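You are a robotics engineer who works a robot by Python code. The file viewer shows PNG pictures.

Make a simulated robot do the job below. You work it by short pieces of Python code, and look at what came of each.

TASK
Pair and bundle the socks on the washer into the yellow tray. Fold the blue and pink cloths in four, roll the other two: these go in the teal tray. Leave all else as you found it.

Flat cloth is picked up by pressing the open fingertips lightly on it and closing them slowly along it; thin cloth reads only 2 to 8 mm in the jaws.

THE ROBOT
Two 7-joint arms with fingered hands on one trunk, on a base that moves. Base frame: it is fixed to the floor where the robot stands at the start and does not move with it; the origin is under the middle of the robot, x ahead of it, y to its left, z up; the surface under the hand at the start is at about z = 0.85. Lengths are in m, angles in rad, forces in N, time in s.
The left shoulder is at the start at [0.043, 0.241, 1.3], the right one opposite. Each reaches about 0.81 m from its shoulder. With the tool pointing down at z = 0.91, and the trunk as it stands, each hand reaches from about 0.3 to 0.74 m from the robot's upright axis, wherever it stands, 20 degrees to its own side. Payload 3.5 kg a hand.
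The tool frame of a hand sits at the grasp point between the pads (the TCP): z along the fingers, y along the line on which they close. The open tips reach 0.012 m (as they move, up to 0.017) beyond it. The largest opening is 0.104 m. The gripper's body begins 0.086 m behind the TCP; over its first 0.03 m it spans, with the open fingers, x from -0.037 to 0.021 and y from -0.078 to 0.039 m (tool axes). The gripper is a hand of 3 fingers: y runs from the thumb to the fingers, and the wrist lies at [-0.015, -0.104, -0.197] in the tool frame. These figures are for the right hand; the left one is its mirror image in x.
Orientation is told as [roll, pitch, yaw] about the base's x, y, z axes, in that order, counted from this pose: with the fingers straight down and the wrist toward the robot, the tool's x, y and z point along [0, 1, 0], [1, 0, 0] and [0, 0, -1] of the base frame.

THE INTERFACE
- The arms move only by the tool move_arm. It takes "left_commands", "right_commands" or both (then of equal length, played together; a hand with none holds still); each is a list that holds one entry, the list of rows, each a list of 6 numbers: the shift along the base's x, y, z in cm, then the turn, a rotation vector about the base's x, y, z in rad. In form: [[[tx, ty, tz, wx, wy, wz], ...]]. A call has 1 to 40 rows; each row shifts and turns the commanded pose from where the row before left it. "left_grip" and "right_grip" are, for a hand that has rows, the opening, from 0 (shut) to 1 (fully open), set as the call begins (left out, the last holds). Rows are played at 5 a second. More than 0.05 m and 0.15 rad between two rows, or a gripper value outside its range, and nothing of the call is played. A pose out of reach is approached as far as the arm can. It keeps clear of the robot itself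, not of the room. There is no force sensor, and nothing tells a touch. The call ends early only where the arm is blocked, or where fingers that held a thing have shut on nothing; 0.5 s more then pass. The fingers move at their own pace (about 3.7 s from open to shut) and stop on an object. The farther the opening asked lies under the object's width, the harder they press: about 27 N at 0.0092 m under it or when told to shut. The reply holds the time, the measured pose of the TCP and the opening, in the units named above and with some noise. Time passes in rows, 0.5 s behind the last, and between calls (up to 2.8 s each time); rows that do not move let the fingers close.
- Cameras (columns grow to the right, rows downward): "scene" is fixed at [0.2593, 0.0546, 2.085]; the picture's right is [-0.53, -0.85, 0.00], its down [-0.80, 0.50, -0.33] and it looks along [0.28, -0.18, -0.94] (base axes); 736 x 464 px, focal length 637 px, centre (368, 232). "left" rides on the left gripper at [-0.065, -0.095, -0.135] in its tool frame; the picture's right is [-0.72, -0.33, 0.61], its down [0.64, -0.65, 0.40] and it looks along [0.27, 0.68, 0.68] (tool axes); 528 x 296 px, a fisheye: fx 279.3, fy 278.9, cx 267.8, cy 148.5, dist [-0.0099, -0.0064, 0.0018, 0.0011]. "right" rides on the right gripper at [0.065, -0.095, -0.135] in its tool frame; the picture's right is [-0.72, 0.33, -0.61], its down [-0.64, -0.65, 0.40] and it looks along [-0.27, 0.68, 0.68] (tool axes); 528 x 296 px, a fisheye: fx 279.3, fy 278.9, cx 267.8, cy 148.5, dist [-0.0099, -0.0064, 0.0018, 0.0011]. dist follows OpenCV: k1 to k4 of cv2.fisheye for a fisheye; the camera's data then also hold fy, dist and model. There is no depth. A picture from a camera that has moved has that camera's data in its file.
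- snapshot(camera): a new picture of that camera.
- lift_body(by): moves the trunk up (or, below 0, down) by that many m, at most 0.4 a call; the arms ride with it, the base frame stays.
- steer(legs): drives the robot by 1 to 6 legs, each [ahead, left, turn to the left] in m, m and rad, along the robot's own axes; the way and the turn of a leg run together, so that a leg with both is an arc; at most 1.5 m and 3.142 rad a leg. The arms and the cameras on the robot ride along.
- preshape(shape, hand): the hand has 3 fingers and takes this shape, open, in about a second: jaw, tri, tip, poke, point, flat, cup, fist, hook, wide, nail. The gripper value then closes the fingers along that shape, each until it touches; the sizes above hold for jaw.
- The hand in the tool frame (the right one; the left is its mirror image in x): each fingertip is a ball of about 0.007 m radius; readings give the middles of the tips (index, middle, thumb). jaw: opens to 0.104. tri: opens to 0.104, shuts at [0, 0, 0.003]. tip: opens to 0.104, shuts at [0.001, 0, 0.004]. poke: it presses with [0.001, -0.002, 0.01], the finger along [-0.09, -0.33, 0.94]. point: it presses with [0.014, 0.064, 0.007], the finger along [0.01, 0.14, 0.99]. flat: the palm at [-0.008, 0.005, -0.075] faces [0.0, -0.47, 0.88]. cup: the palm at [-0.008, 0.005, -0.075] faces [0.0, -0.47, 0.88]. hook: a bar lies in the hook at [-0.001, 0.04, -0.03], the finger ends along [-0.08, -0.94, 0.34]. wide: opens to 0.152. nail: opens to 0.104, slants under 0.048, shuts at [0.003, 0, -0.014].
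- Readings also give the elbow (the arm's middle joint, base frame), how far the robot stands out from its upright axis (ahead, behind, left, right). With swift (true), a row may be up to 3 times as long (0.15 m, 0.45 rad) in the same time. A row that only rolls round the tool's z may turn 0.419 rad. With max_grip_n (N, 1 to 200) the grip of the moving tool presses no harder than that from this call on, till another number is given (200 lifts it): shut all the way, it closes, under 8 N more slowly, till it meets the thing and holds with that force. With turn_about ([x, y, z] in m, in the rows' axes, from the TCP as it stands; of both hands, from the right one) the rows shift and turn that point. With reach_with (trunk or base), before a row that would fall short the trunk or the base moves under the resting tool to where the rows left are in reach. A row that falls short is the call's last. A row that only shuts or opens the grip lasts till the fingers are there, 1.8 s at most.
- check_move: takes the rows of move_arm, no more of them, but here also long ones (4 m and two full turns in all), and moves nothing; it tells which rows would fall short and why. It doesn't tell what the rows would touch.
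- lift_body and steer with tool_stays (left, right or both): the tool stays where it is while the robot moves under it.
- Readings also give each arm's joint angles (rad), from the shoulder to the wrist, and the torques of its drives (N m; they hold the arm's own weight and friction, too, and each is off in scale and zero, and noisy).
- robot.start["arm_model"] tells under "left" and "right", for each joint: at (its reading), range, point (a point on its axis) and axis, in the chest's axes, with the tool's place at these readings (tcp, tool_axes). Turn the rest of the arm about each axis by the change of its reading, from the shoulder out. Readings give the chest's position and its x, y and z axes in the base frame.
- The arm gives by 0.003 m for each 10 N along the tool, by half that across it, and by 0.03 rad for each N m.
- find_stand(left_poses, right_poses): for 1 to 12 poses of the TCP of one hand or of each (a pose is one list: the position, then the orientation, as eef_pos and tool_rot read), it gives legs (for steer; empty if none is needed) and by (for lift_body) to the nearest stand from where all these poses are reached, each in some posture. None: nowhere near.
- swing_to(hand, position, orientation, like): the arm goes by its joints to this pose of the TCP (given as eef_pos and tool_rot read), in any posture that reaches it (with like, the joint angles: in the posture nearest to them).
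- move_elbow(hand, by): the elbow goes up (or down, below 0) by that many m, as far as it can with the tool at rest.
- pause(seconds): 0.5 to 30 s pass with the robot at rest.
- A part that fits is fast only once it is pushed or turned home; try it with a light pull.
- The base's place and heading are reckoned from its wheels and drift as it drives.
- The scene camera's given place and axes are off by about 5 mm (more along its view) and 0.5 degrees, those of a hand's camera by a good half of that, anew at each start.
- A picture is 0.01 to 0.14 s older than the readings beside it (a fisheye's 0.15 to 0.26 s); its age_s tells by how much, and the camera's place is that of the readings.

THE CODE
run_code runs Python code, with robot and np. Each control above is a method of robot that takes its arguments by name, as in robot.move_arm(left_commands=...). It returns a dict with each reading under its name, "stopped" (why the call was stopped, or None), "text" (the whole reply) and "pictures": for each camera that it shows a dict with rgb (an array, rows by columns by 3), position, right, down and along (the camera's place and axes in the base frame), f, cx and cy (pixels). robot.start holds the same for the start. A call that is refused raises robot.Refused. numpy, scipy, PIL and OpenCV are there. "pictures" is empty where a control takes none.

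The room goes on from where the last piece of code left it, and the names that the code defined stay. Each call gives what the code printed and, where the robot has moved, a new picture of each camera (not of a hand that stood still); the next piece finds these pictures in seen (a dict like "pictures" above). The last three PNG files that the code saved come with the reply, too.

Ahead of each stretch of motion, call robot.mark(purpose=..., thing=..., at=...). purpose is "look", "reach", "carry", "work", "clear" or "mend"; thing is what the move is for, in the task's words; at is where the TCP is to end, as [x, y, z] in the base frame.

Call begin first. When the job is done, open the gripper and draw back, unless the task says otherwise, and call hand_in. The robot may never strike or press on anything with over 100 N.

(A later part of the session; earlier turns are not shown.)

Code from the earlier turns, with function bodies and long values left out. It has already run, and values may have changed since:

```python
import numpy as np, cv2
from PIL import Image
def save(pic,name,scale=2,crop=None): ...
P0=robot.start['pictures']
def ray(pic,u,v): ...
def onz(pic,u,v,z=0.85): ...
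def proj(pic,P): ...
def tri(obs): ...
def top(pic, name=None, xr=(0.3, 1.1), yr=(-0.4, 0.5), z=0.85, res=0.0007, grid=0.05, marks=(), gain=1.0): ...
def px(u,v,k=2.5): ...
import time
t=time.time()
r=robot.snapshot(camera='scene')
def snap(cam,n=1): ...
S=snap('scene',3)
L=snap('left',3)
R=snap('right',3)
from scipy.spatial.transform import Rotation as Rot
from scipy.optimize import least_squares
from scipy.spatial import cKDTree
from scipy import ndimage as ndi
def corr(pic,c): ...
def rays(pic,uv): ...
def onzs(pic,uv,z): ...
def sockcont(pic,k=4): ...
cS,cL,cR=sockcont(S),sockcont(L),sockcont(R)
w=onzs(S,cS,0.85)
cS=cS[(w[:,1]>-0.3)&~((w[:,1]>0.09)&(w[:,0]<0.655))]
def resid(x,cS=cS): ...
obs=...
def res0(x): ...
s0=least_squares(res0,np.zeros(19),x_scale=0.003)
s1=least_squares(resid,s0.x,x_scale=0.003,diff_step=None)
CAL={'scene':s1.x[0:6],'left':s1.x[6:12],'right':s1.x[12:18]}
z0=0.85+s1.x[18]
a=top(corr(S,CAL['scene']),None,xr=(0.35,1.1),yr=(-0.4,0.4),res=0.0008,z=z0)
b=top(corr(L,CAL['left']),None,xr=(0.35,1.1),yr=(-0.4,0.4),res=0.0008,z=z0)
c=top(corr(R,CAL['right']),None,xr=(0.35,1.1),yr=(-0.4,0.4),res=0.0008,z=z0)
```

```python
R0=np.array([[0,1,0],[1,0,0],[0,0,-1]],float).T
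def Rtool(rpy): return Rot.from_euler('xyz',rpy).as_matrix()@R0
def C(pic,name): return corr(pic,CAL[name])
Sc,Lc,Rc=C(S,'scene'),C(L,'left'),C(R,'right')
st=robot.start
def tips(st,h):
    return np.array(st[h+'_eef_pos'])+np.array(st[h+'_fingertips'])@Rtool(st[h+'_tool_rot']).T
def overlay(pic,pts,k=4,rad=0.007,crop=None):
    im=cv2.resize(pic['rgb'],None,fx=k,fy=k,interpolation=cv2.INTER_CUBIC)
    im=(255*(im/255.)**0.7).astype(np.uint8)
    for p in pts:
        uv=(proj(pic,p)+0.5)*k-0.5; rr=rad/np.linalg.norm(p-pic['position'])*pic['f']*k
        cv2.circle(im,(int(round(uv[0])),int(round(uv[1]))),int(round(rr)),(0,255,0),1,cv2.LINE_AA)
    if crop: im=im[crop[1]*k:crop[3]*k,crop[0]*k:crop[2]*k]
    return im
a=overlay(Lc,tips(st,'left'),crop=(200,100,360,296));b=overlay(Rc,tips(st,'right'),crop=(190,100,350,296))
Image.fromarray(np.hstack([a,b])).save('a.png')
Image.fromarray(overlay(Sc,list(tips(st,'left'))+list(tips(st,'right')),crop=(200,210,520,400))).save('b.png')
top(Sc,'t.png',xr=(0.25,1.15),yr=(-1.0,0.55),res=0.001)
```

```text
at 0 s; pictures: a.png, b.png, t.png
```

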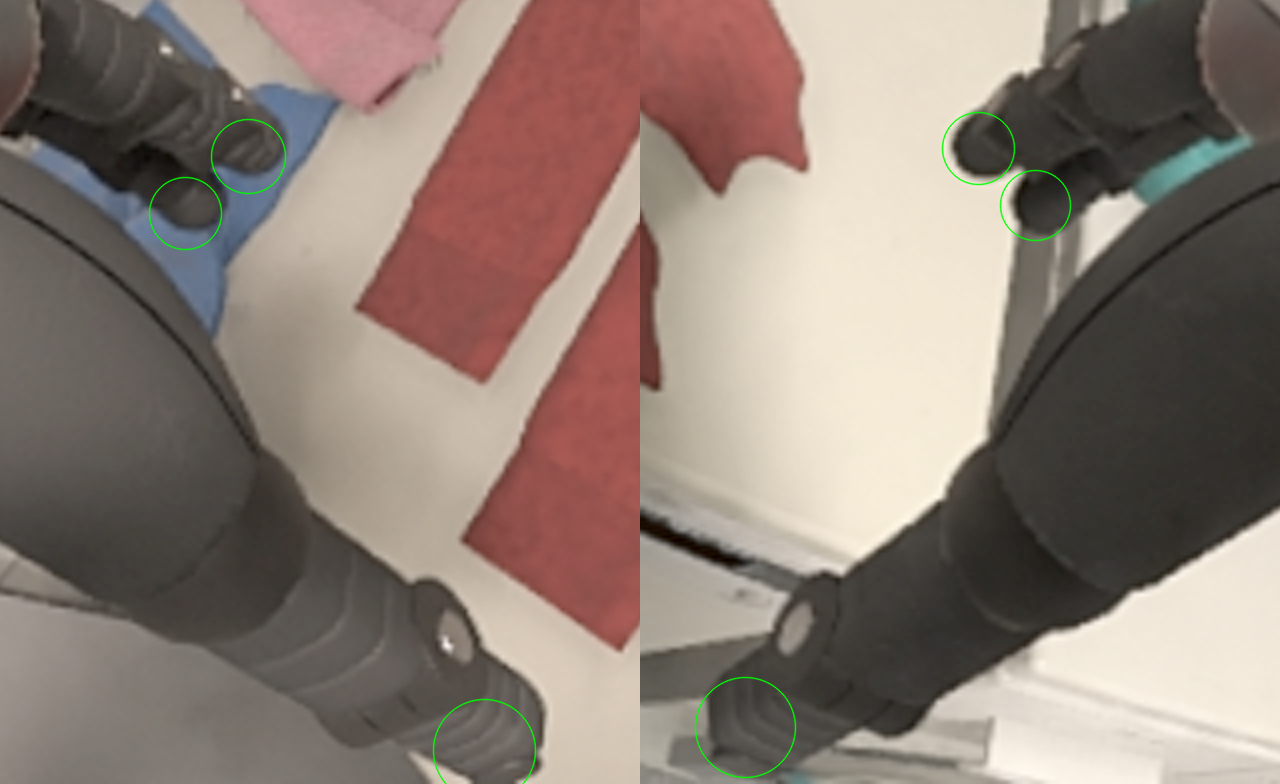

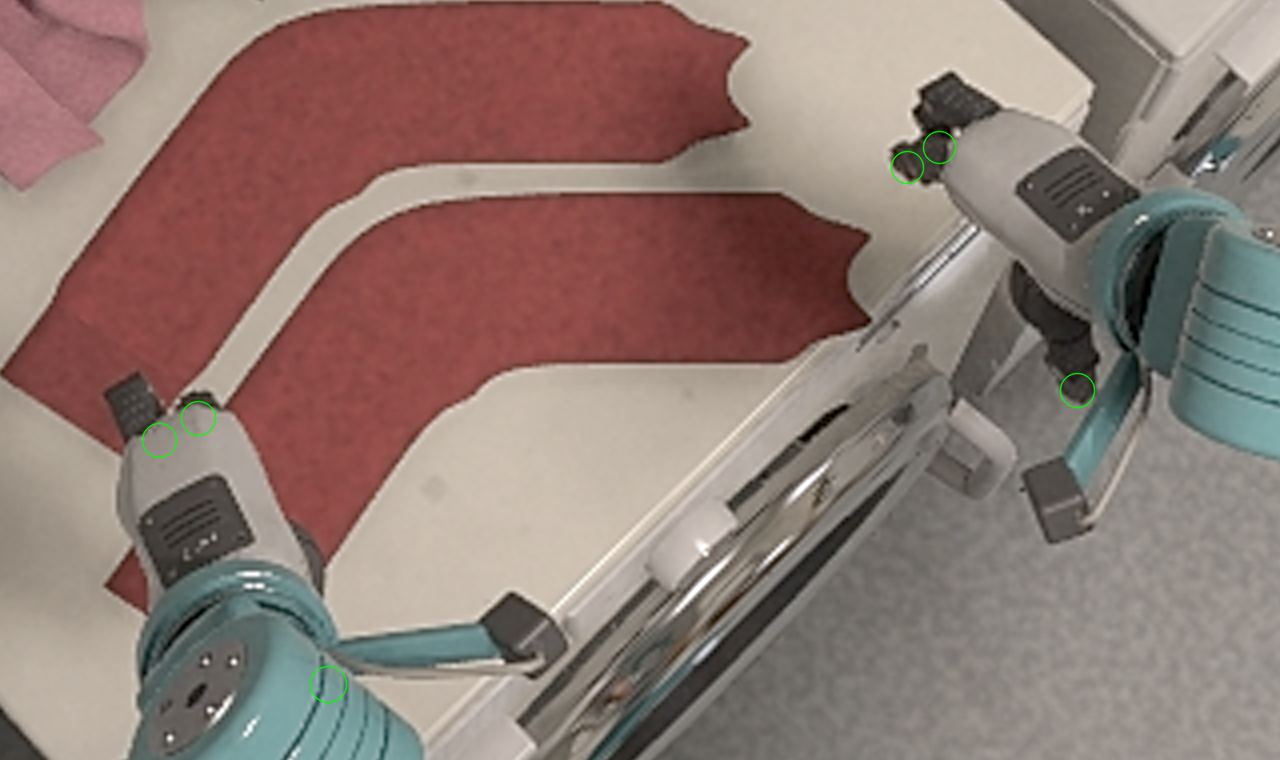

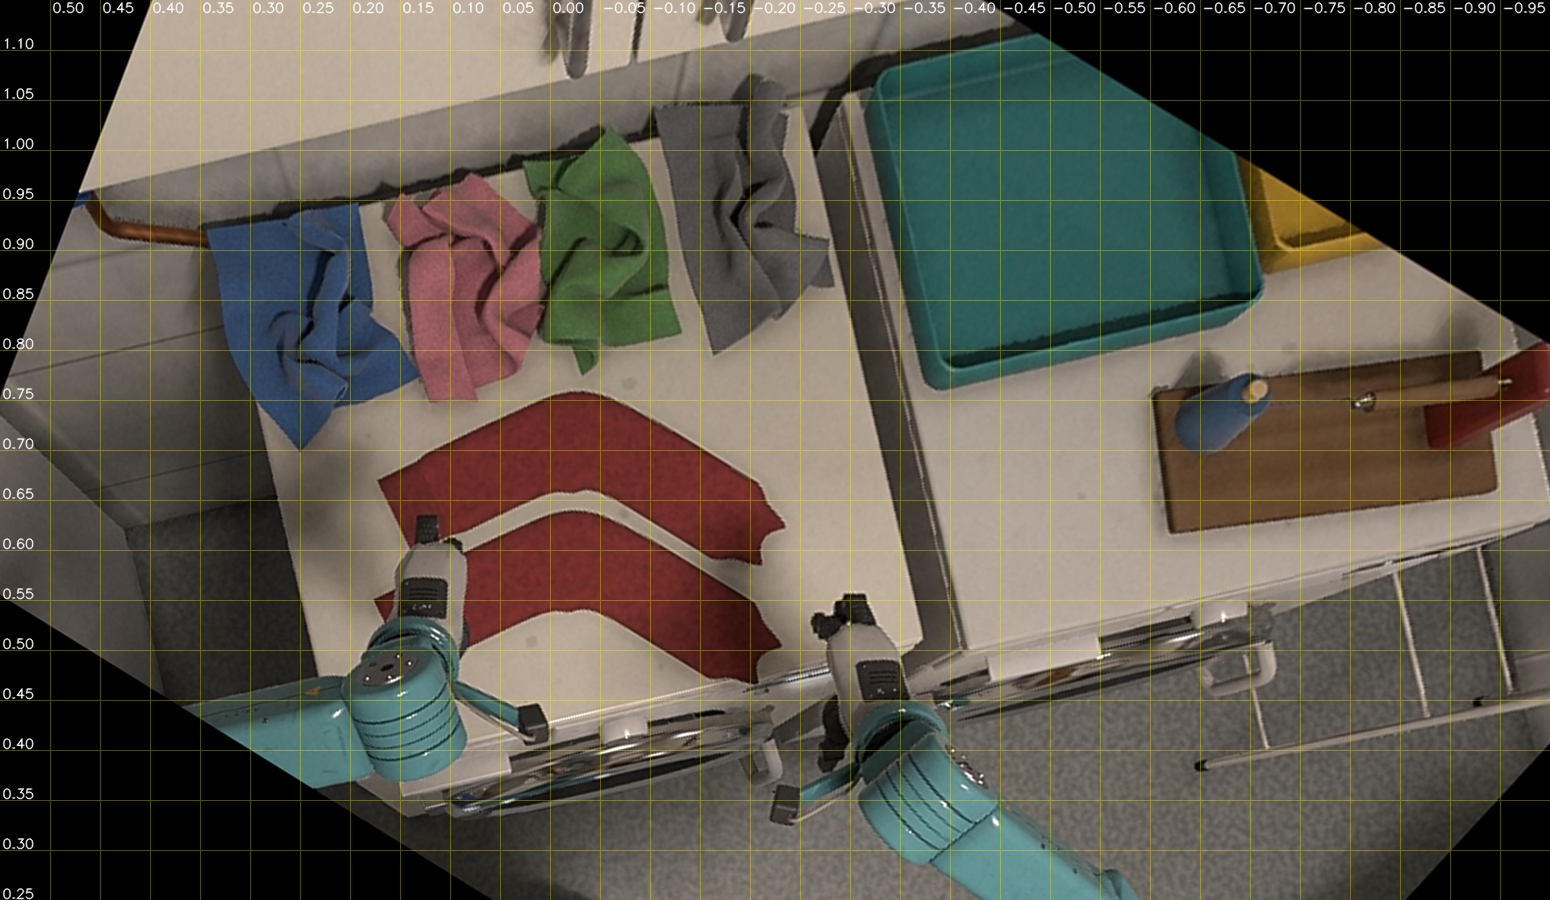

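```python
TH=0.225
RW=Rot.from_euler('z',TH).as_matrix()   # washer frame -> base
def toB(p): return np.asarray(p,float)@RW.T
def toW(p): return np.asarray(p,float)@RW
def Wcam(pic):
    p=dict(pic)
    for k in('position','right','down','along'): p[k]=toW(pic[k])
    return p
Sw,Lw,Rw=Wcam(Sc),Wcam(Lc),Wcam(Rc)
def line_uz(pic,u,v):
    o,d=ray(pic,u,v); return o,d
for nm,pic,uv in [('S edge',Sw,px(0,645)),('S edge',Sw,px(540,215)),('S edge',Sw,px(830,0)),('R',Rw,px(1250,0)),('R',Rw,px(1300,130)),('R',Rw,px(1318,200)),('L',Lw,px(0,80)),('L',Lw,px(50,0)),('handle1 low',Sw,px(490,255)),('handle1 top',Sw,px(425,115)),('handle1 foot',Sw,px(455,215)),('handle2',Sw,px(630,148))]:
    o,d=ray(pic,*uv); print(nm,[ (o+d*(u-o[0])/d[0]).round(3).tolist() for u in (0.6,0.65,0.7,0.75)])
top(Sw,'t.png',xr=(0.15,1.05),yr=(-1.25,0.25),res=0.001)
im=np.hstack([L['rgb'][:150,:150],R['rgb'][:150,-150:]]); im=(255*(im/255.)**0.6).astype(np.uint8); save(im,'a.png',5)
```

```text
S edge [[0.6, 0.101, 1.55], [0.65, 0.117, 1.471], [0.7, 0.133, 1.392], [0.75, 0.149, 1.313]]
S edge [[0.6, -0.143, 1.552], [0.65, -0.163, 1.473], [0.7, -0.183, 1.395], [0.75, -0.203, 1.316]]
S edge [[0.6, -0.295, 1.544], [0.65, -0.337, 1.465], [0.7, -0.38, 1.385], [0.75, -0.423, 1.305]]
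R [[0.6, -0.451, 1.291], [0.65, -0.486, 1.307], [0.7, -0.521, 1.324], [0.75, -0.557, 1.34]]
R [[0.6, -0.545, 1.29], [0.65, -0.596, 1.307], [0.7, -0.646, 1.323], [0.75, -0.696, 1.339]]
R [[0.6, -0.607, 1.288], [0.65, -0.667, 1.304], [0.7, -0.727, 1.32], [0.75, -0.787, 1.336]]
L [[0.6, 0.018, 1.293], [0.65, 0.034, 1.31], [0.7, 0.05, 1.326], [0.75, 0.067, 1.343]]
L [[0.6, -0.01, 1.29], [0.65, 0.0, 1.306], [0.7, 0.01, 1.322], [0.75, 0.02, 1.338]]
handle1 low [[0.6, -0.118, 1.552], [0.65, -0.135, 1.473], [0.7, -0.151, 1.394], [0.75, -0.167, 1.316]]
handle1 top [[0.6, -0.118, 1.638], [0.65, -0.135, 1.573], [0.7, -0.151, 1.507], [0.75, -0.168, 1.441]]
handle1 foot [[0.6, -0.113, 1.585], [0.65, -0.128, 1.511], [0.7, -0.144, 1.438], [0.75, -0.159, 1.364]]
handle2 [[0.6, -0.188, 1.55], [0.65, -0.214, 1.471], [0.7, -0.241, 1.392], [0.75, -0.268, 1.313]]
at 0 s; pictures: t.png, a.png
```

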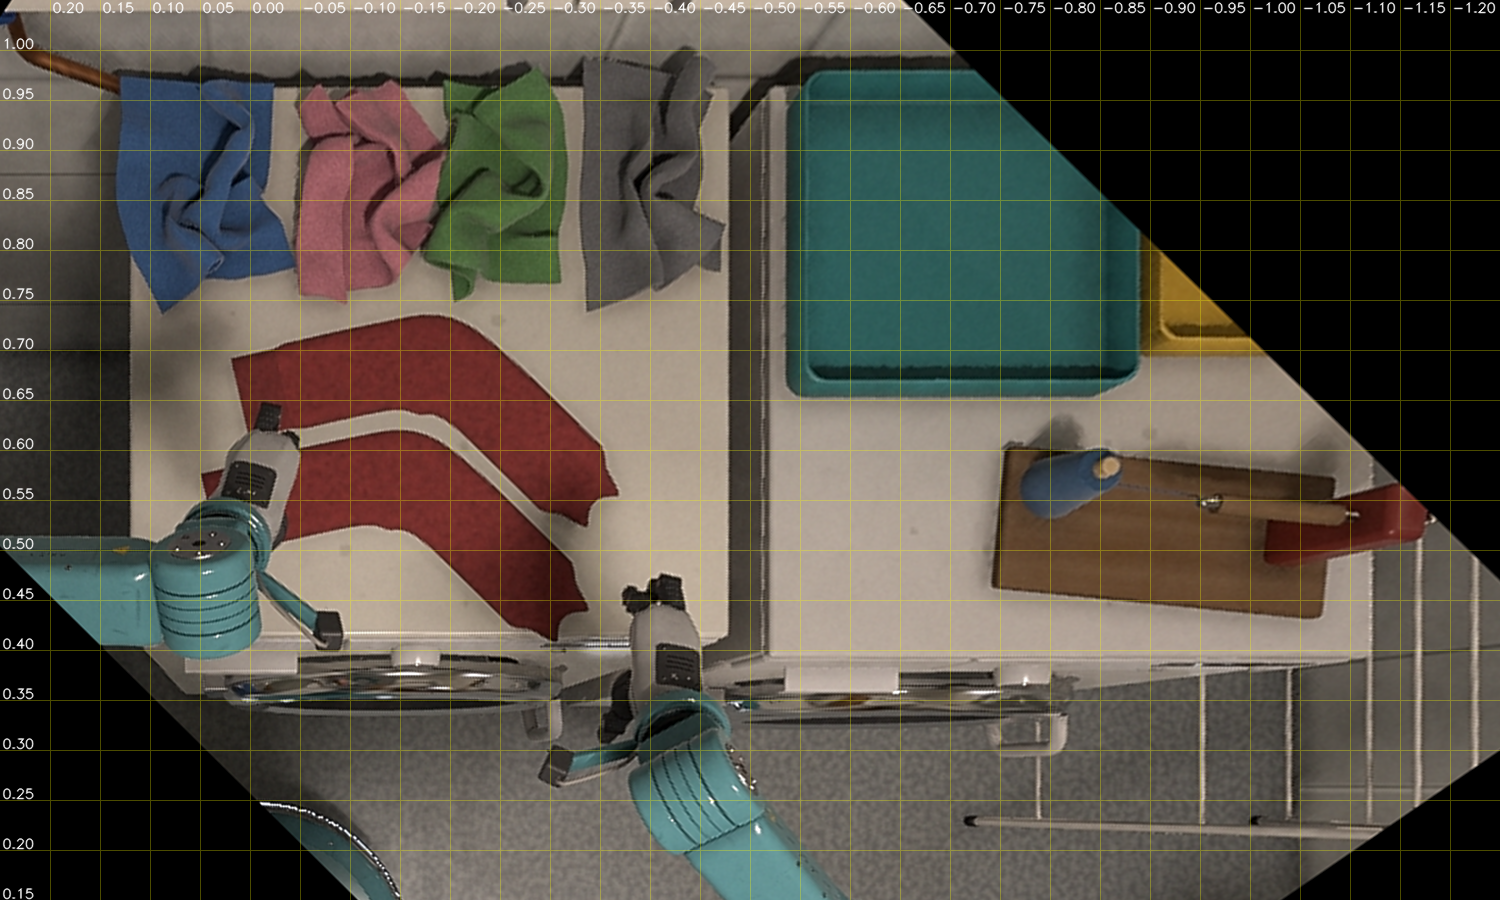

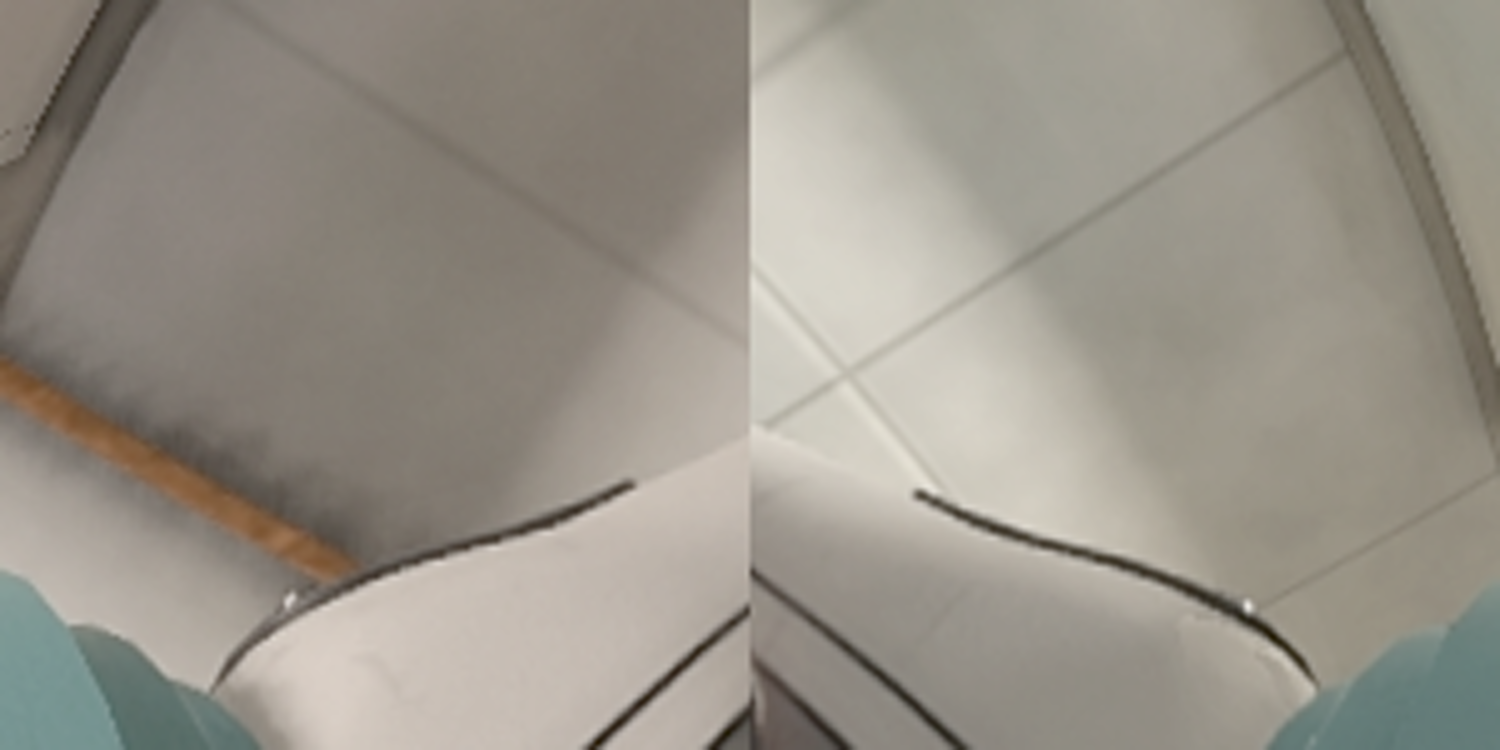

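```python
from scipy.interpolate import PchipInterpolator
from scipy.spatial.transform import Slerp
np.set_printoptions(suppress=True,precision=4,linewidth=160)
H=('left','right')
last=robot.start
def sync(h=None,st=None):
    st=st or last
    for k in ([h] if h else H):
        cmd[k]=(np.array(st[k+'_eef_pos'],float),Rtool(st[k+'_tool_rot']))
cmd={}; sync()
def Rof(o):
    o=np.asarray(o,float)
    return o if o.shape==(3,3) else Rtool(o)
def ease(n,frac=0.25):
    t=(np.arange(n)+0.5)/n; v=np.minimum(1,np.minimum(t,1-t)/frac+0.15) if frac>0 else np.ones(n)
    s=np.cumsum(v); return s/s[-1]
def curve(h,wps):
    P=[cmd[h][0]];Rs=[cmd[h][1]]
    for w in wps:
        P.append(np.asarray(w[0],float)); Rs.append(Rof(w[1]) if w[1] is not None else Rs[-1])
    P=np.array(P);Q=Rot.from_matrix(Rs)
    d=np.maximum(np.linalg.norm(np.diff(P,axis=0),axis=1),0.28*(Q[1:]*Q[:-1].inv()).magnitude())+1e-5
    return P,Q,d
def poses(left=None,right=None,speed=0.035,n=None,frac=0.25):
    cs={h:curve(h,w) for h,w in (('left',left),('right',right)) if w is not None}
    ds=[c[2] for c in cs.values()]
    if len(ds)==2 and len(ds[0])==len(ds[1]):
        dm=np.maximum(*ds); cs={h:(c[0],c[1],dm) for h,c in cs.items()}
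    Ltot=max(c[2].sum() for c in cs.values())
    nn=n or max(2,int(np.ceil(Ltot/speed*1.25)))
    while True:
        out={};ok=True
        for h,(P,Q,d) in cs.items():
            s=np.r_[0,np.cumsum(d)]/d.sum(); s[-1]=1; t=np.clip(ease(nn,frac),0,1)
            p=PchipInterpolator(s,P,axis=0)(t); q=Slerp(s,Q)(t)
            out[h]=list(zip(p,q.as_matrix()))
            rw=np.array(torows(h,out[h]))
            if np.linalg.norm(rw[:,:3],axis=1).max()>4.9 or np.linalg.norm(rw[:,3:],axis=1).max()>0.147: ok=False
        if ok: return out
        nn+=1
def torows(h,ps):
    p0,r0=cmd[h];rows=[]
    for p,r in ps:
        rows.append([float(x) for x in np.r_[(p-p0)*100,Rot.from_matrix(r@r0.T).as_rotvec()]]);p0,r0=p,r
    return rows
LOG=[]
def report(r):
    print('t',r.get('time_s'),'stopped',r['stopped'])
    for h in H:
        if h+'_eef_pos' in r:
            p=np.array(r[h+'_eef_pos']); e=(p-cmd[h][0])*1000; er=Rot.from_matrix(Rtool(r[h+'_tool_rot'])@cmd[h][1].T).as_rotvec()
            print(' ',h[0],p,'W',toW(p)[:2],'err mm',e.round(1),'rot',er.round(3),'gap',r[h+'_finger_gap'],'tipz',tips(r,h)[:,2].round(4),'tq',r[h+'_joint torques'])
def play(ps,lg=None,rg=None,quiet=False,**kw):
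    global last
    a=dict(kw)
    for h,g in (('left',lg),('right',rg)):
        if h in ps:
            a[h+'_commands']=[torows(h,ps[h])]
            if g is not None: a[h+'_grip']=float(g)
    t=time.time(); r=robot.move_arm(**a); last=r; LOG.append(r)
    for h in ps: cmd[h]=(np.array(ps[h][-1][0]),np.array(ps[h][-1][1]))
    if not quiet: report(r); print('  rows',len(next(iter(ps.values()))),'wall %.0f s'%(time.time()-t))
    if r['stopped']:
        print(r['text']); raise RuntimeError('stopped: %s'%r['stopped'])
    return r
def check(ps):
    r=robot.check_move(**{h+'_commands':[torows(h,ps[h])] for h in ps}); return r['text']
def go(left=None,right=None,lg=None,rg=None,speed=0.035,n=None,frac=0.25,**kw):
    return play(poses(left,right,speed,n,frac),lg,rg,**kw)
def dirv(a): return np.array([np.cos(a),np.sin(a),0])
Z=0.85
yl,yr=np.radians(-64),np.radians(59)
gl=np.array([0.6345,0.1555,Z])+0.031*dirv(yl)
gr=np.array([0.611,-0.213,Z])+0.031*dirv(yr)
up=np.array([0,0,1.])
ps=poses([(gl+0.05*up,[0,0,yl])],[(gr+0.05*up,[0,0,yr])])
print(check(ps))
robot.mark(purpose='reach',thing='far red sock',at=list(map(float,gl)))
r=play(ps,0.32,0.32); print(r['text'])
```

```text
left hand would fall short: row 11, 12 (row 11: the arm is stretched; short by 0.012 m and 0.052 rad; the last pose is in reach with the trunk moved by -0.15 m; with reach_with the robot looks for a place from which the rows are in reach)
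left fingertips at the last pose, as now bent (base frame): [[0.668, 0.073, 0.897], [0.684, 0.08, 0.896], [0.622, 0.181, 0.898]]
right fingertips at the last pose, as now bent (base frame): [[0.652, -0.134, 0.897], [0.667, -0.141, 0.896], [0.596, -0.237, 0.898]]
t 2.9 stopped None
  l [0.6346 0.1252 0.9141] W [ 0.6465 -0.0195] err mm [-13.5  -2.4  14.1] rot [-0.004 -0.     0.086] gap 0.0346 tipz [0.9101 0.9104 0.9106] tq [17.36, -0.53, 2.04, 2.5, 0.49, 0.11, 0.05]
  r [ 0.6206 -0.1871  0.9051] W [ 0.5632 -0.3208] err mm [-6.4 -0.7  5.1] rot [ 0.003  0.001 -0.033] gap 0.0354 tipz [0.9027 0.9021 0.9018] tq [14.73, 1.63, 2.7, 3.64, 0.43, 0.21, 0.06]
  rows 12 wall 2 s
time_s: 2.9
left_eef_pos: [0.6346, 0.1252, 0.9141]
left_tool_rot: [-0.002, -0.004, -1.031]
left_finger_gap: 0.0346
left_shape: jaw
left_fingertips: [[-0.006, 0.023, 0.0041], [0.0109, 0.0242, 0.0038], [-0.0007, -0.0232, 0.0034]]
left_joint angles: [1.251, 0.068, -1.077, 0.229, 1.651, -0.955, -1.166]
left_joint torques: [17.36, -0.53, 2.04, 2.5, 0.49, 0.11, 0.05]
left_elbow: [0.329, 0.236, 1.2]
left hand out of reach, approached as far as the arm can: row 11 (row 11: the arm is stretched; short by 0.012 m and 0.052 rad)
right_eef_pos: [0.6206, -0.1871, 0.9051]
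right_tool_rot: [0.003, -0.002, 0.997]
right_finger_gap: 0.0354
right_shape: jaw
right_fingertips: [[0.0058, 0.0243, 0.0025], [-0.011, 0.0239, 0.003], [-0.0009, -0.0243, 0.0032]]
right_joint angles: [1.065, 0.272, -0.728, 0.6, 1.293, -1.056, -1.037]
right_joint torques: [14.73, 1.63, 2.7, 3.64, 0.43, 0.21, 0.06]
right_elbow: [0.303, -0.303, 1.159]
left joints allow a turn about the tool's z of: [0.0, 0.0]
right joints allow a turn about the tool's z of: [2.094, 0.0]
trunk travel left (down, up): [-0.396, 0.359]
robot x, y, heading: [0.0033, -0.0007, 0.004]
stands out: [0.68, 0.24, 0.31, 0.37]
chest position: [0.023, 0.0001, 1.3014]
chest axes: [[0.998, 0.0, -0.0639], [0.0, 1.0, 0.0], [0.0639, 0.0, 0.998]]
at 3 s; pictures: scene, right, left
```

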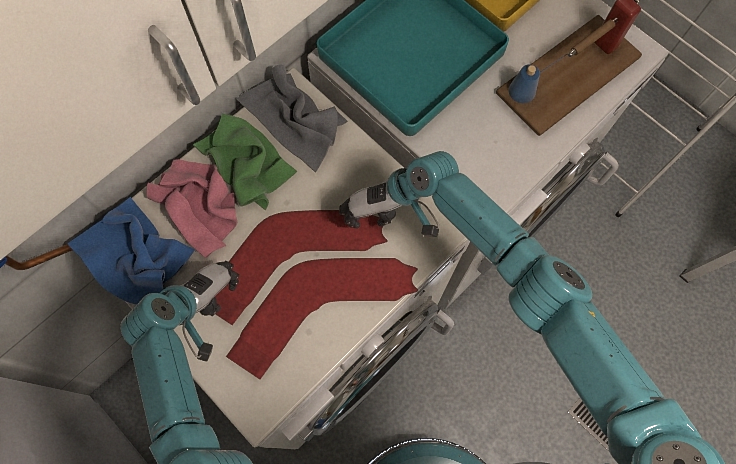

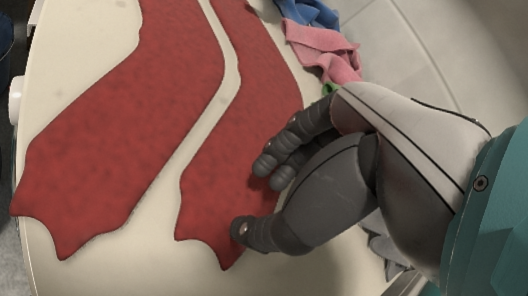

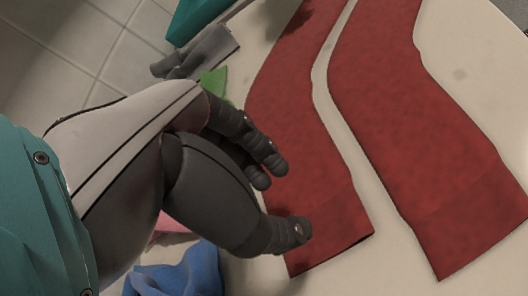

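```python
S1=snap('scene',3);L1=snap('left',4);R1=snap('right',4);st1=last
def gam(im,g=0.6): return (255*(im/255.)**g).astype(np.uint8)
save(gam(L1['rgb']),'a.png',6,crop=(260,150,528,296))
save(gam(R1['rgb']),'b.png',5,crop=(0,130,290,296))
a=top(C(S1,'scene'),None,xr=(0.4,0.85),yr=(-0.35,0.3),res=0.0005)
b=top(C(L1,'left'),None,xr=(0.4,0.85),yr=(-0.35,0.3),res=0.0005)
c=top(C(R1,'right'),None,xr=(0.4,0.85),yr=(-0.35,0.3),res=0.0005)
Image.fromarray(np.stack([a[...,1],b[...,1],c[...,1]],-1)).save('t.png')
```

```text
at 3 s; pictures: a.png, b.png, t.png
```

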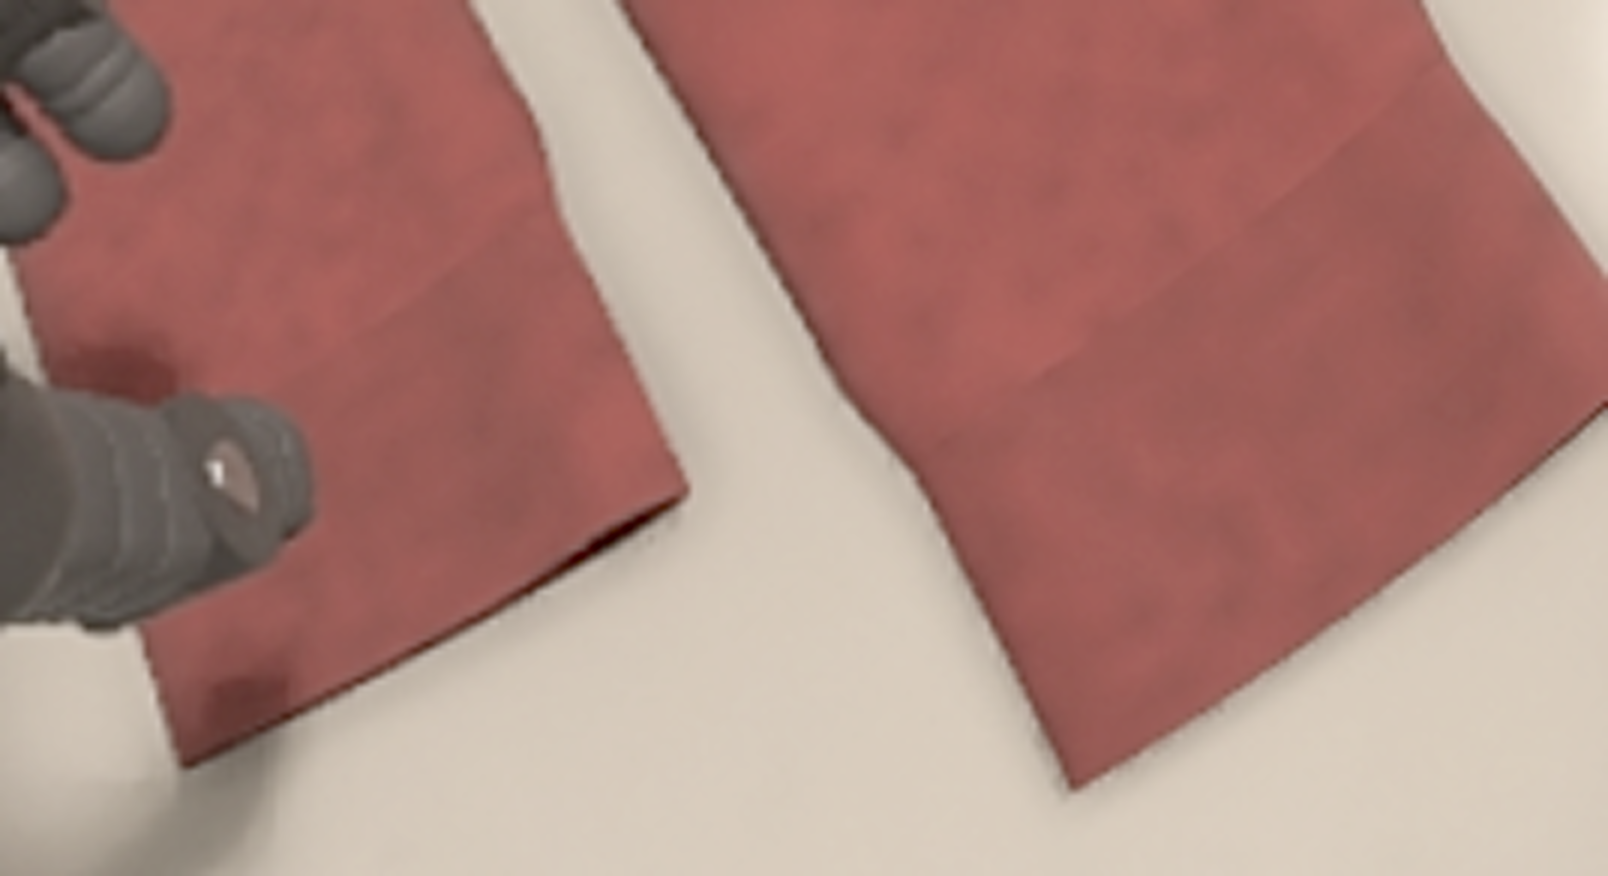

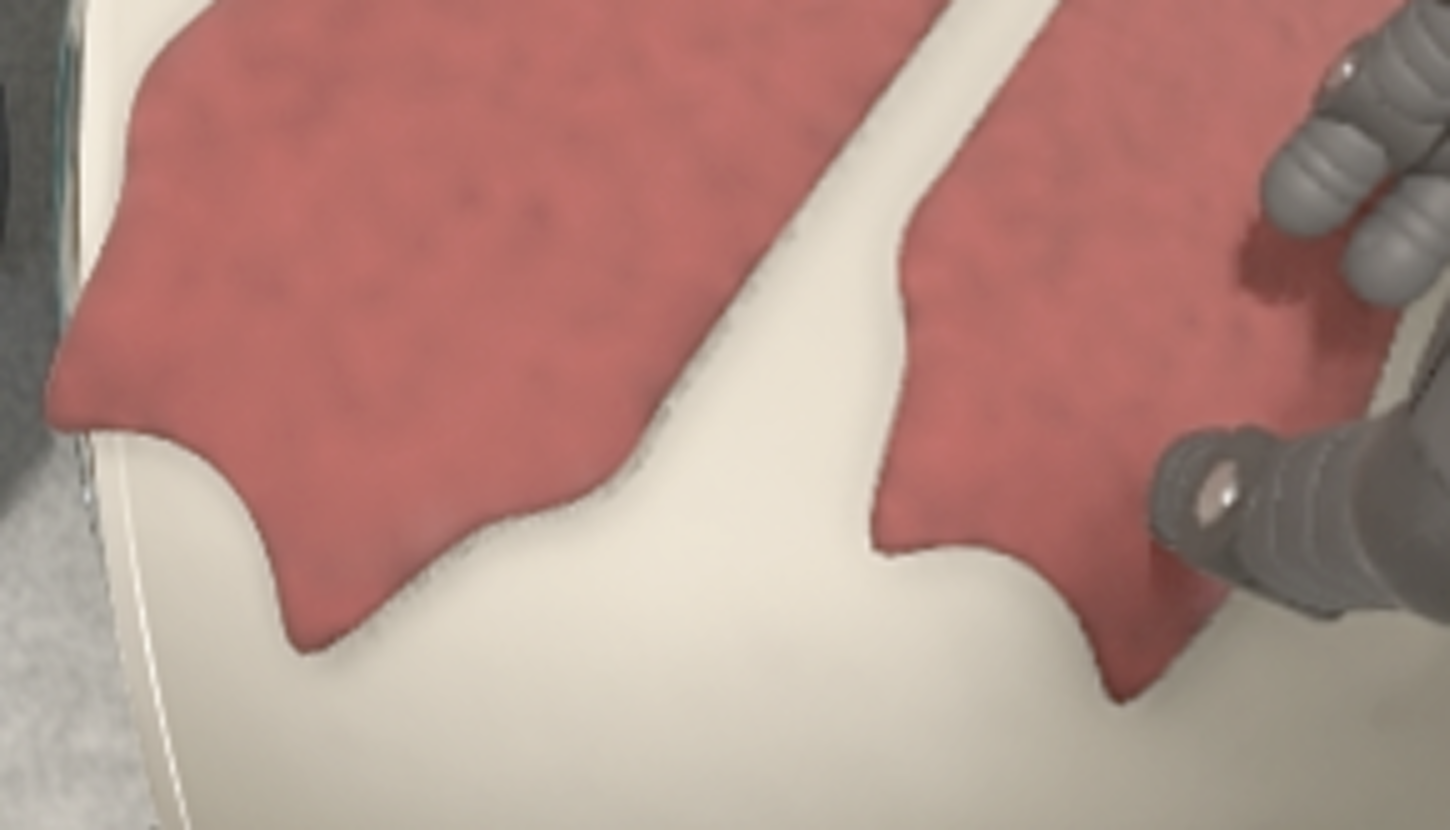

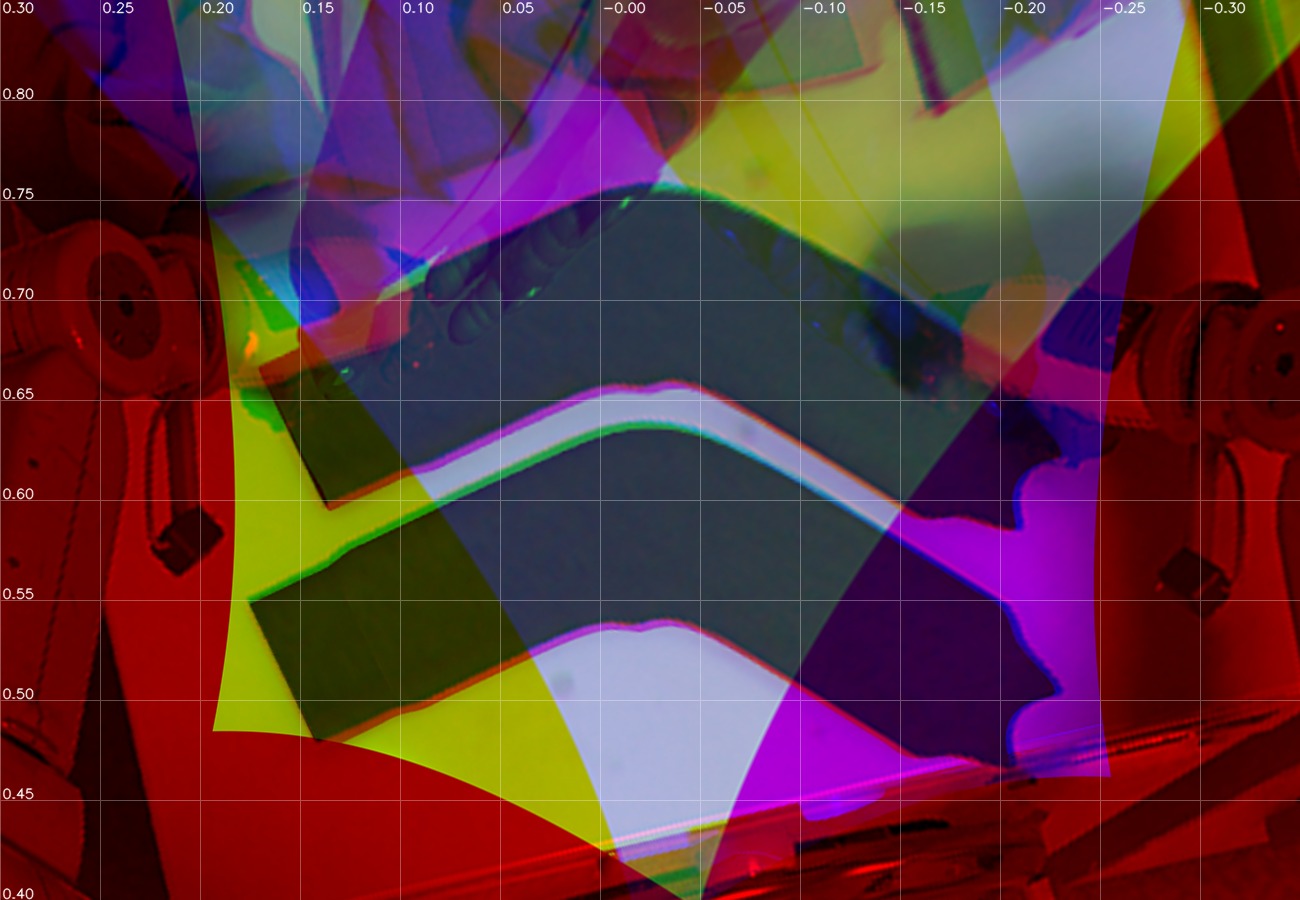

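```python
def sockcont2(pic,k=4):
    im=cv2.resize(pic['rgb'],None,fx=k,fy=k,interpolation=cv2.INTER_CUBIC).astype(float)
    c=sockcont(pic,k); 
    # keep only contour points that border on the bright top
    g=ndi.maximum_filter(im[...,1],size=4*k+1); ij=np.round((c+0.5)*k-0.5).astype(int)
    return c[g[ij[:,1],ij[:,0]]>115]
views=[('scene',S,sockcont2(S)),('left',L,sockcont2(L)),('right',R,sockcont2(R)),('scene',S1,sockcont2(S1)),('left',L1,sockcont2(L1)),('right',R1,sockcont2(R1))]
idx={'scene':0,'left':6,'right':12}
def world(x):
    return [onzs(corr(p,x[idx[n]:idx[n]+6]),c,0.85+x[18])[:,:2] for n,p,c in views]
x=np.r_[CAL['scene'],CAL['left'],CAL['right'],0.001]
sig=np.array([.004,.004,.007]+[.007]*3+([.0025]*3+[.004]*3)*2+[.01])
for it in range(8):
    Wd=world(x);M=[]
    for i in range(6):
        for j in range(6):
            if i==j or (i%3==0 and j%3==0): continue
            T=cKDTree(Wd[j]); ii=np.arange(0,len(Wd[i]),25); d,jj=T.query(Wd[i][ii]); ok=d<(0.006 if it<3 else 0.002)
            ii,jj=ii[ok],jj[ok]; ns=[];keep=[]
            for q in jj:
                nb=Wd[j][T.query_ball_point(Wd[j][q],0.005)]; u,s,vt=np.linalg.svd(nb-nb.mean(0),full_matrices=False)
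                ns.append(vt[-1]); keep.append(np.linalg.norm(nb.mean(0)-Wd[j][q])<0.0012)
            keep=np.array(keep,bool)
            if keep.sum(): M.append((i,j,ii[keep],jj[keep],np.array(ns)[keep]))
    def rs(x):
        Wd=world(x)
        return np.concatenate([((Wd[i][ii]-Wd[j][jj])*n).sum(1)/0.002 for i,j,ii,jj,n in M]+[x/sig])
    so=least_squares(rs,x,x_scale=0.003,max_nfev=5); x=so.x
    print(it,x.round(4),len(so.fun),np.sqrt(np.mean(so.fun**2))*2)
print(np.sqrt(np.diag(np.linalg.inv(so.jac.T@so.jac))).round(4))
CAL={'scene':x[0:6],'left':x[6:12],'right':x[12:18]}
a=overlay(C(L1,'left'),tips(st1,'left'),crop=(200,100,360,296));b=overlay(C(R1,'right'),tips(st1,'right'),crop=(190,100,350,296))
Image.fromarray(np.hstack([a,b])).save('a.png')
a=top(C(S1,'scene'),None,xr=(0.4,0.85),yr=(-0.35,0.3),res=0.0005,z=0.85+x[18])
b=top(C(L1,'left'),None,xr=(0.4,0.85),yr=(-0.35,0.3),res=0.0005,z=0.85+x[18])
c=top(C(R1,'right'),None,xr=(0.4,0.85),yr=(-0.35,0.3),res=0.0005,z=0.85+x[18])
Image.fromarray(np.stack([a[...,1],b[...,1],c[...,1]],-1)).save('t.png')
```

```text
0 [-0.0017 -0.001   0.0011 -0.0039  0.0133 -0.0071 -0.0025  0.0034  0.0006 -0.0096 -0.0035 -0.0065 -0.0009  0.0045 -0.0038  0.0008  0.006   0.0029 -0.001 ] 3135 0.5576018799064325
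1 [-0.0012 -0.001   0.0008 -0.004   0.013  -0.0066 -0.0025  0.0036  0.0005 -0.0095 -0.0033 -0.0062 -0.0011  0.0046 -0.004   0.0005  0.0062  0.0031 -0.0012] 3127 0.48502107701464603
2 [-0.0012 -0.0009  0.0007 -0.004   0.0131 -0.0066 -0.0025  0.0036  0.0004 -0.0095 -0.0033 -0.0061 -0.0011  0.0046 -0.0041  0.0005  0.0063  0.0031 -0.0012] 3128 0.4836092684175064
3 [-0.001  -0.0012  0.0009 -0.0042  0.0129 -0.0065 -0.0025  0.0036  0.0005 -0.0096 -0.0033 -0.0061 -0.0011  0.0046 -0.0041  0.0004  0.006   0.0031 -0.0012] 3117 0.45672314248238566
4 [-0.001  -0.0012  0.0009 -0.0042  0.0129 -0.0065 -0.0025  0.0036  0.0005 -0.0097 -0.0033 -0.0061 -0.0011  0.0046 -0.0041  0.0003  0.006   0.0031 -0.0012] 3115 0.45789667193138534
5 [-0.001  -0.0012  0.0009 -0.0042  0.0129 -0.0065 -0.0025  0.0036  0.0005 -0.0097 -0.0033 -0.0061 -0.0011  0.0046 -0.0041  0.0003  0.006   0.0031 -0.0012] 3115 0.45835543038456095
6 [-0.001  -0.0012  0.0009 -0.0042  0.0129 -0.0065 -0.0025  0.0036  0.0005 -0.0097 -0.0033 -0.0061 -0.0011  0.0046 -0.0041  0.0003  0.006   0.0031 -0.0012] 3115 0.45853668704032785
7 [-0.001  -0.0012  0.0009 -0.0042  0.0129 -0.0065 -0.0025  0.0036  0.0005 -0.0097 -0.0033 -0.0061 -0.0011  0.0046 -0.0041  0.0003  0.006   0.0031 -0.0012] 3115 0.4585280932439693
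[0.003  0.0029 0.0021 0.0023 0.0024 0.0022 0.0012 0.0008 0.0012 0.0017 0.0014 0.0016 0.0011 0.0008 0.0012 0.0015 0.001  0.0016 0.0017]
at 3 s; pictures: a.png, t.png
```

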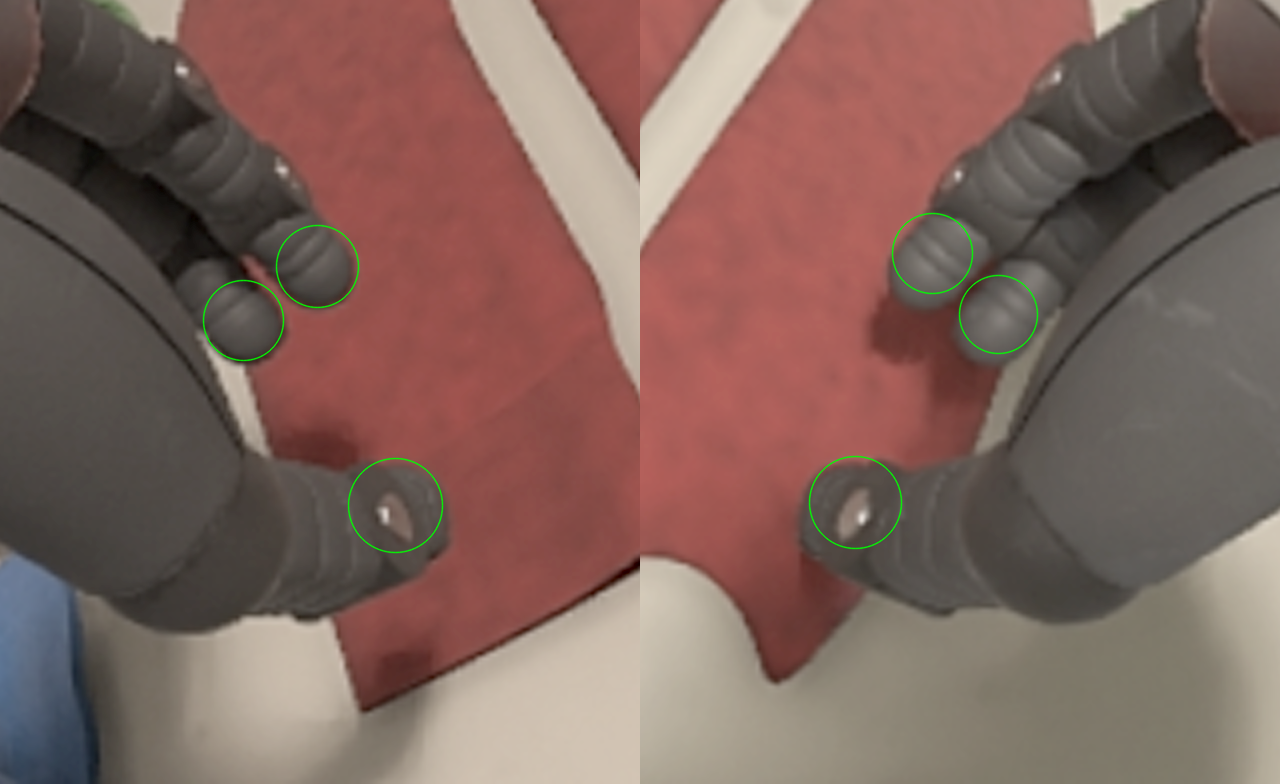

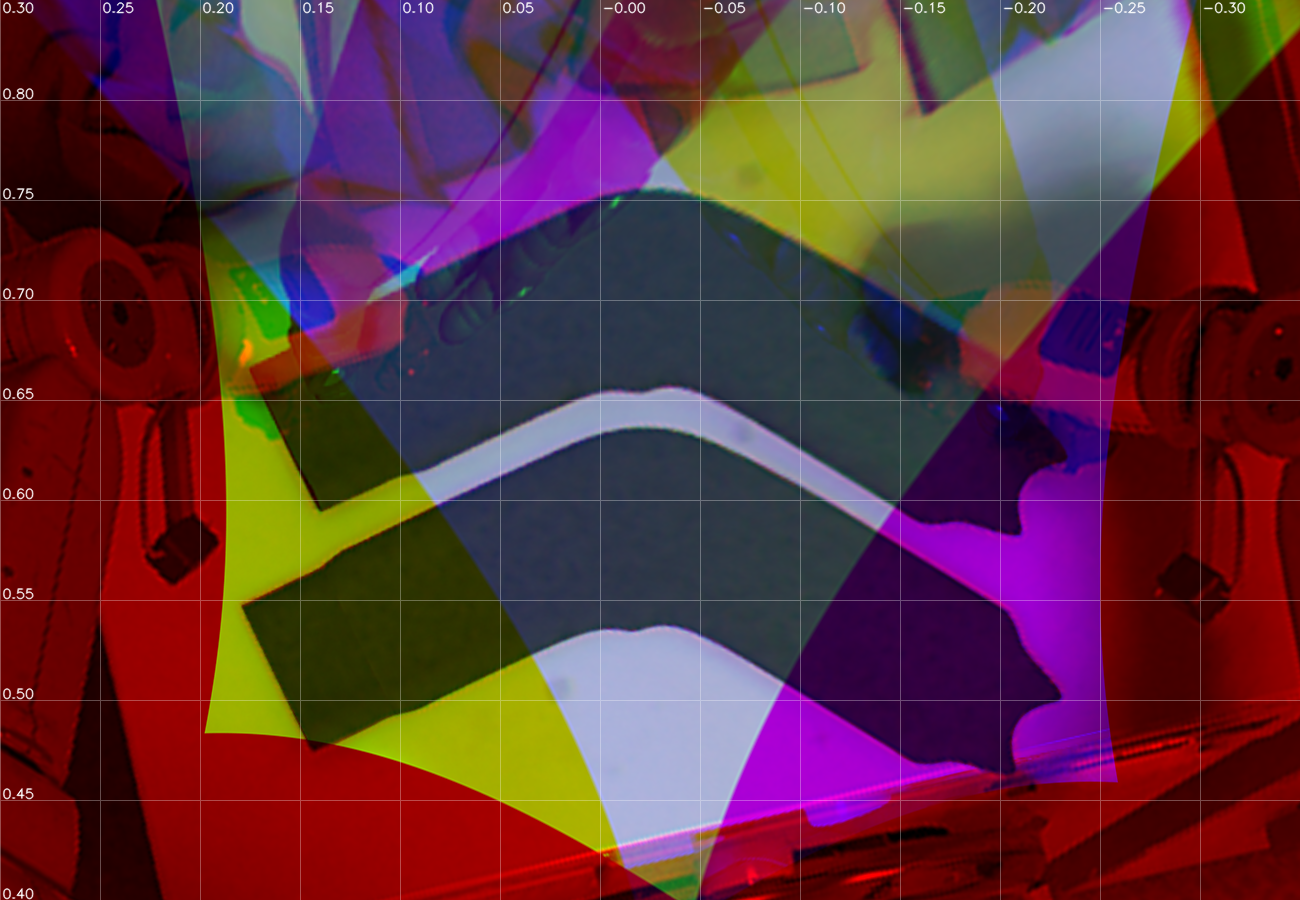

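```python
robot.mark(purpose='reach',thing='far red sock',at=list(map(float,gl)))
last=robot.lift_body(by=-0.14,tool_stays='both'); print(last['text']); sync()
```

```text
time_s: 5.8
left_eef_pos: [0.6348, 0.1252, 0.9148]
left_tool_rot: [-0.002, -0.002, -1.03]
left_finger_gap: 0.0346
left_shape: jaw
left_fingertips: [[-0.006, 0.023, 0.0041], [0.0109, 0.0242, 0.0038], [-0.0007, -0.0232, 0.0034]]
left_joint angles: [1.449, 0.487, -1.187, 1.159, 1.524, -1.1, -0.48]
left_joint torques: [15.54, -0.02, 6.07, 1.25, 0.36, 0.49, 0.02]
left_elbow: [0.35, 0.358, 1.089]
right_eef_pos: [0.6203, -0.1873, 0.905]
right_tool_rot: [0.002, -0.002, 0.995]
right_finger_gap: 0.0354
right_shape: jaw
right_fingertips: [[0.0058, 0.0243, 0.0025], [-0.011, 0.0239, 0.003], [-0.0009, -0.0243, 0.0032]]
right_joint angles: [1.18, 0.522, -0.719, 1.265, 1.262, -1.33, -0.555]
right_joint torques: [13.48, 1.51, 4.66, 2.42, 0.37, 0.37, -0.03]
right_elbow: [0.321, -0.375, 1.033]
trunk travel left (down, up): [-0.256, 0.499]
robot x, y, heading: [0.0033, -0.0008, 0.004]
stands out: [0.68, 0.24, 0.43, 0.45]
chest position: [0.0598, -0.0, 1.1615]
chest axes: [[0.9861, 0.0, -0.1659], [0.0, 1.0, 0.0], [0.1659, 0.0, 0.9861]]
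at 6 s; pictures: scene
```

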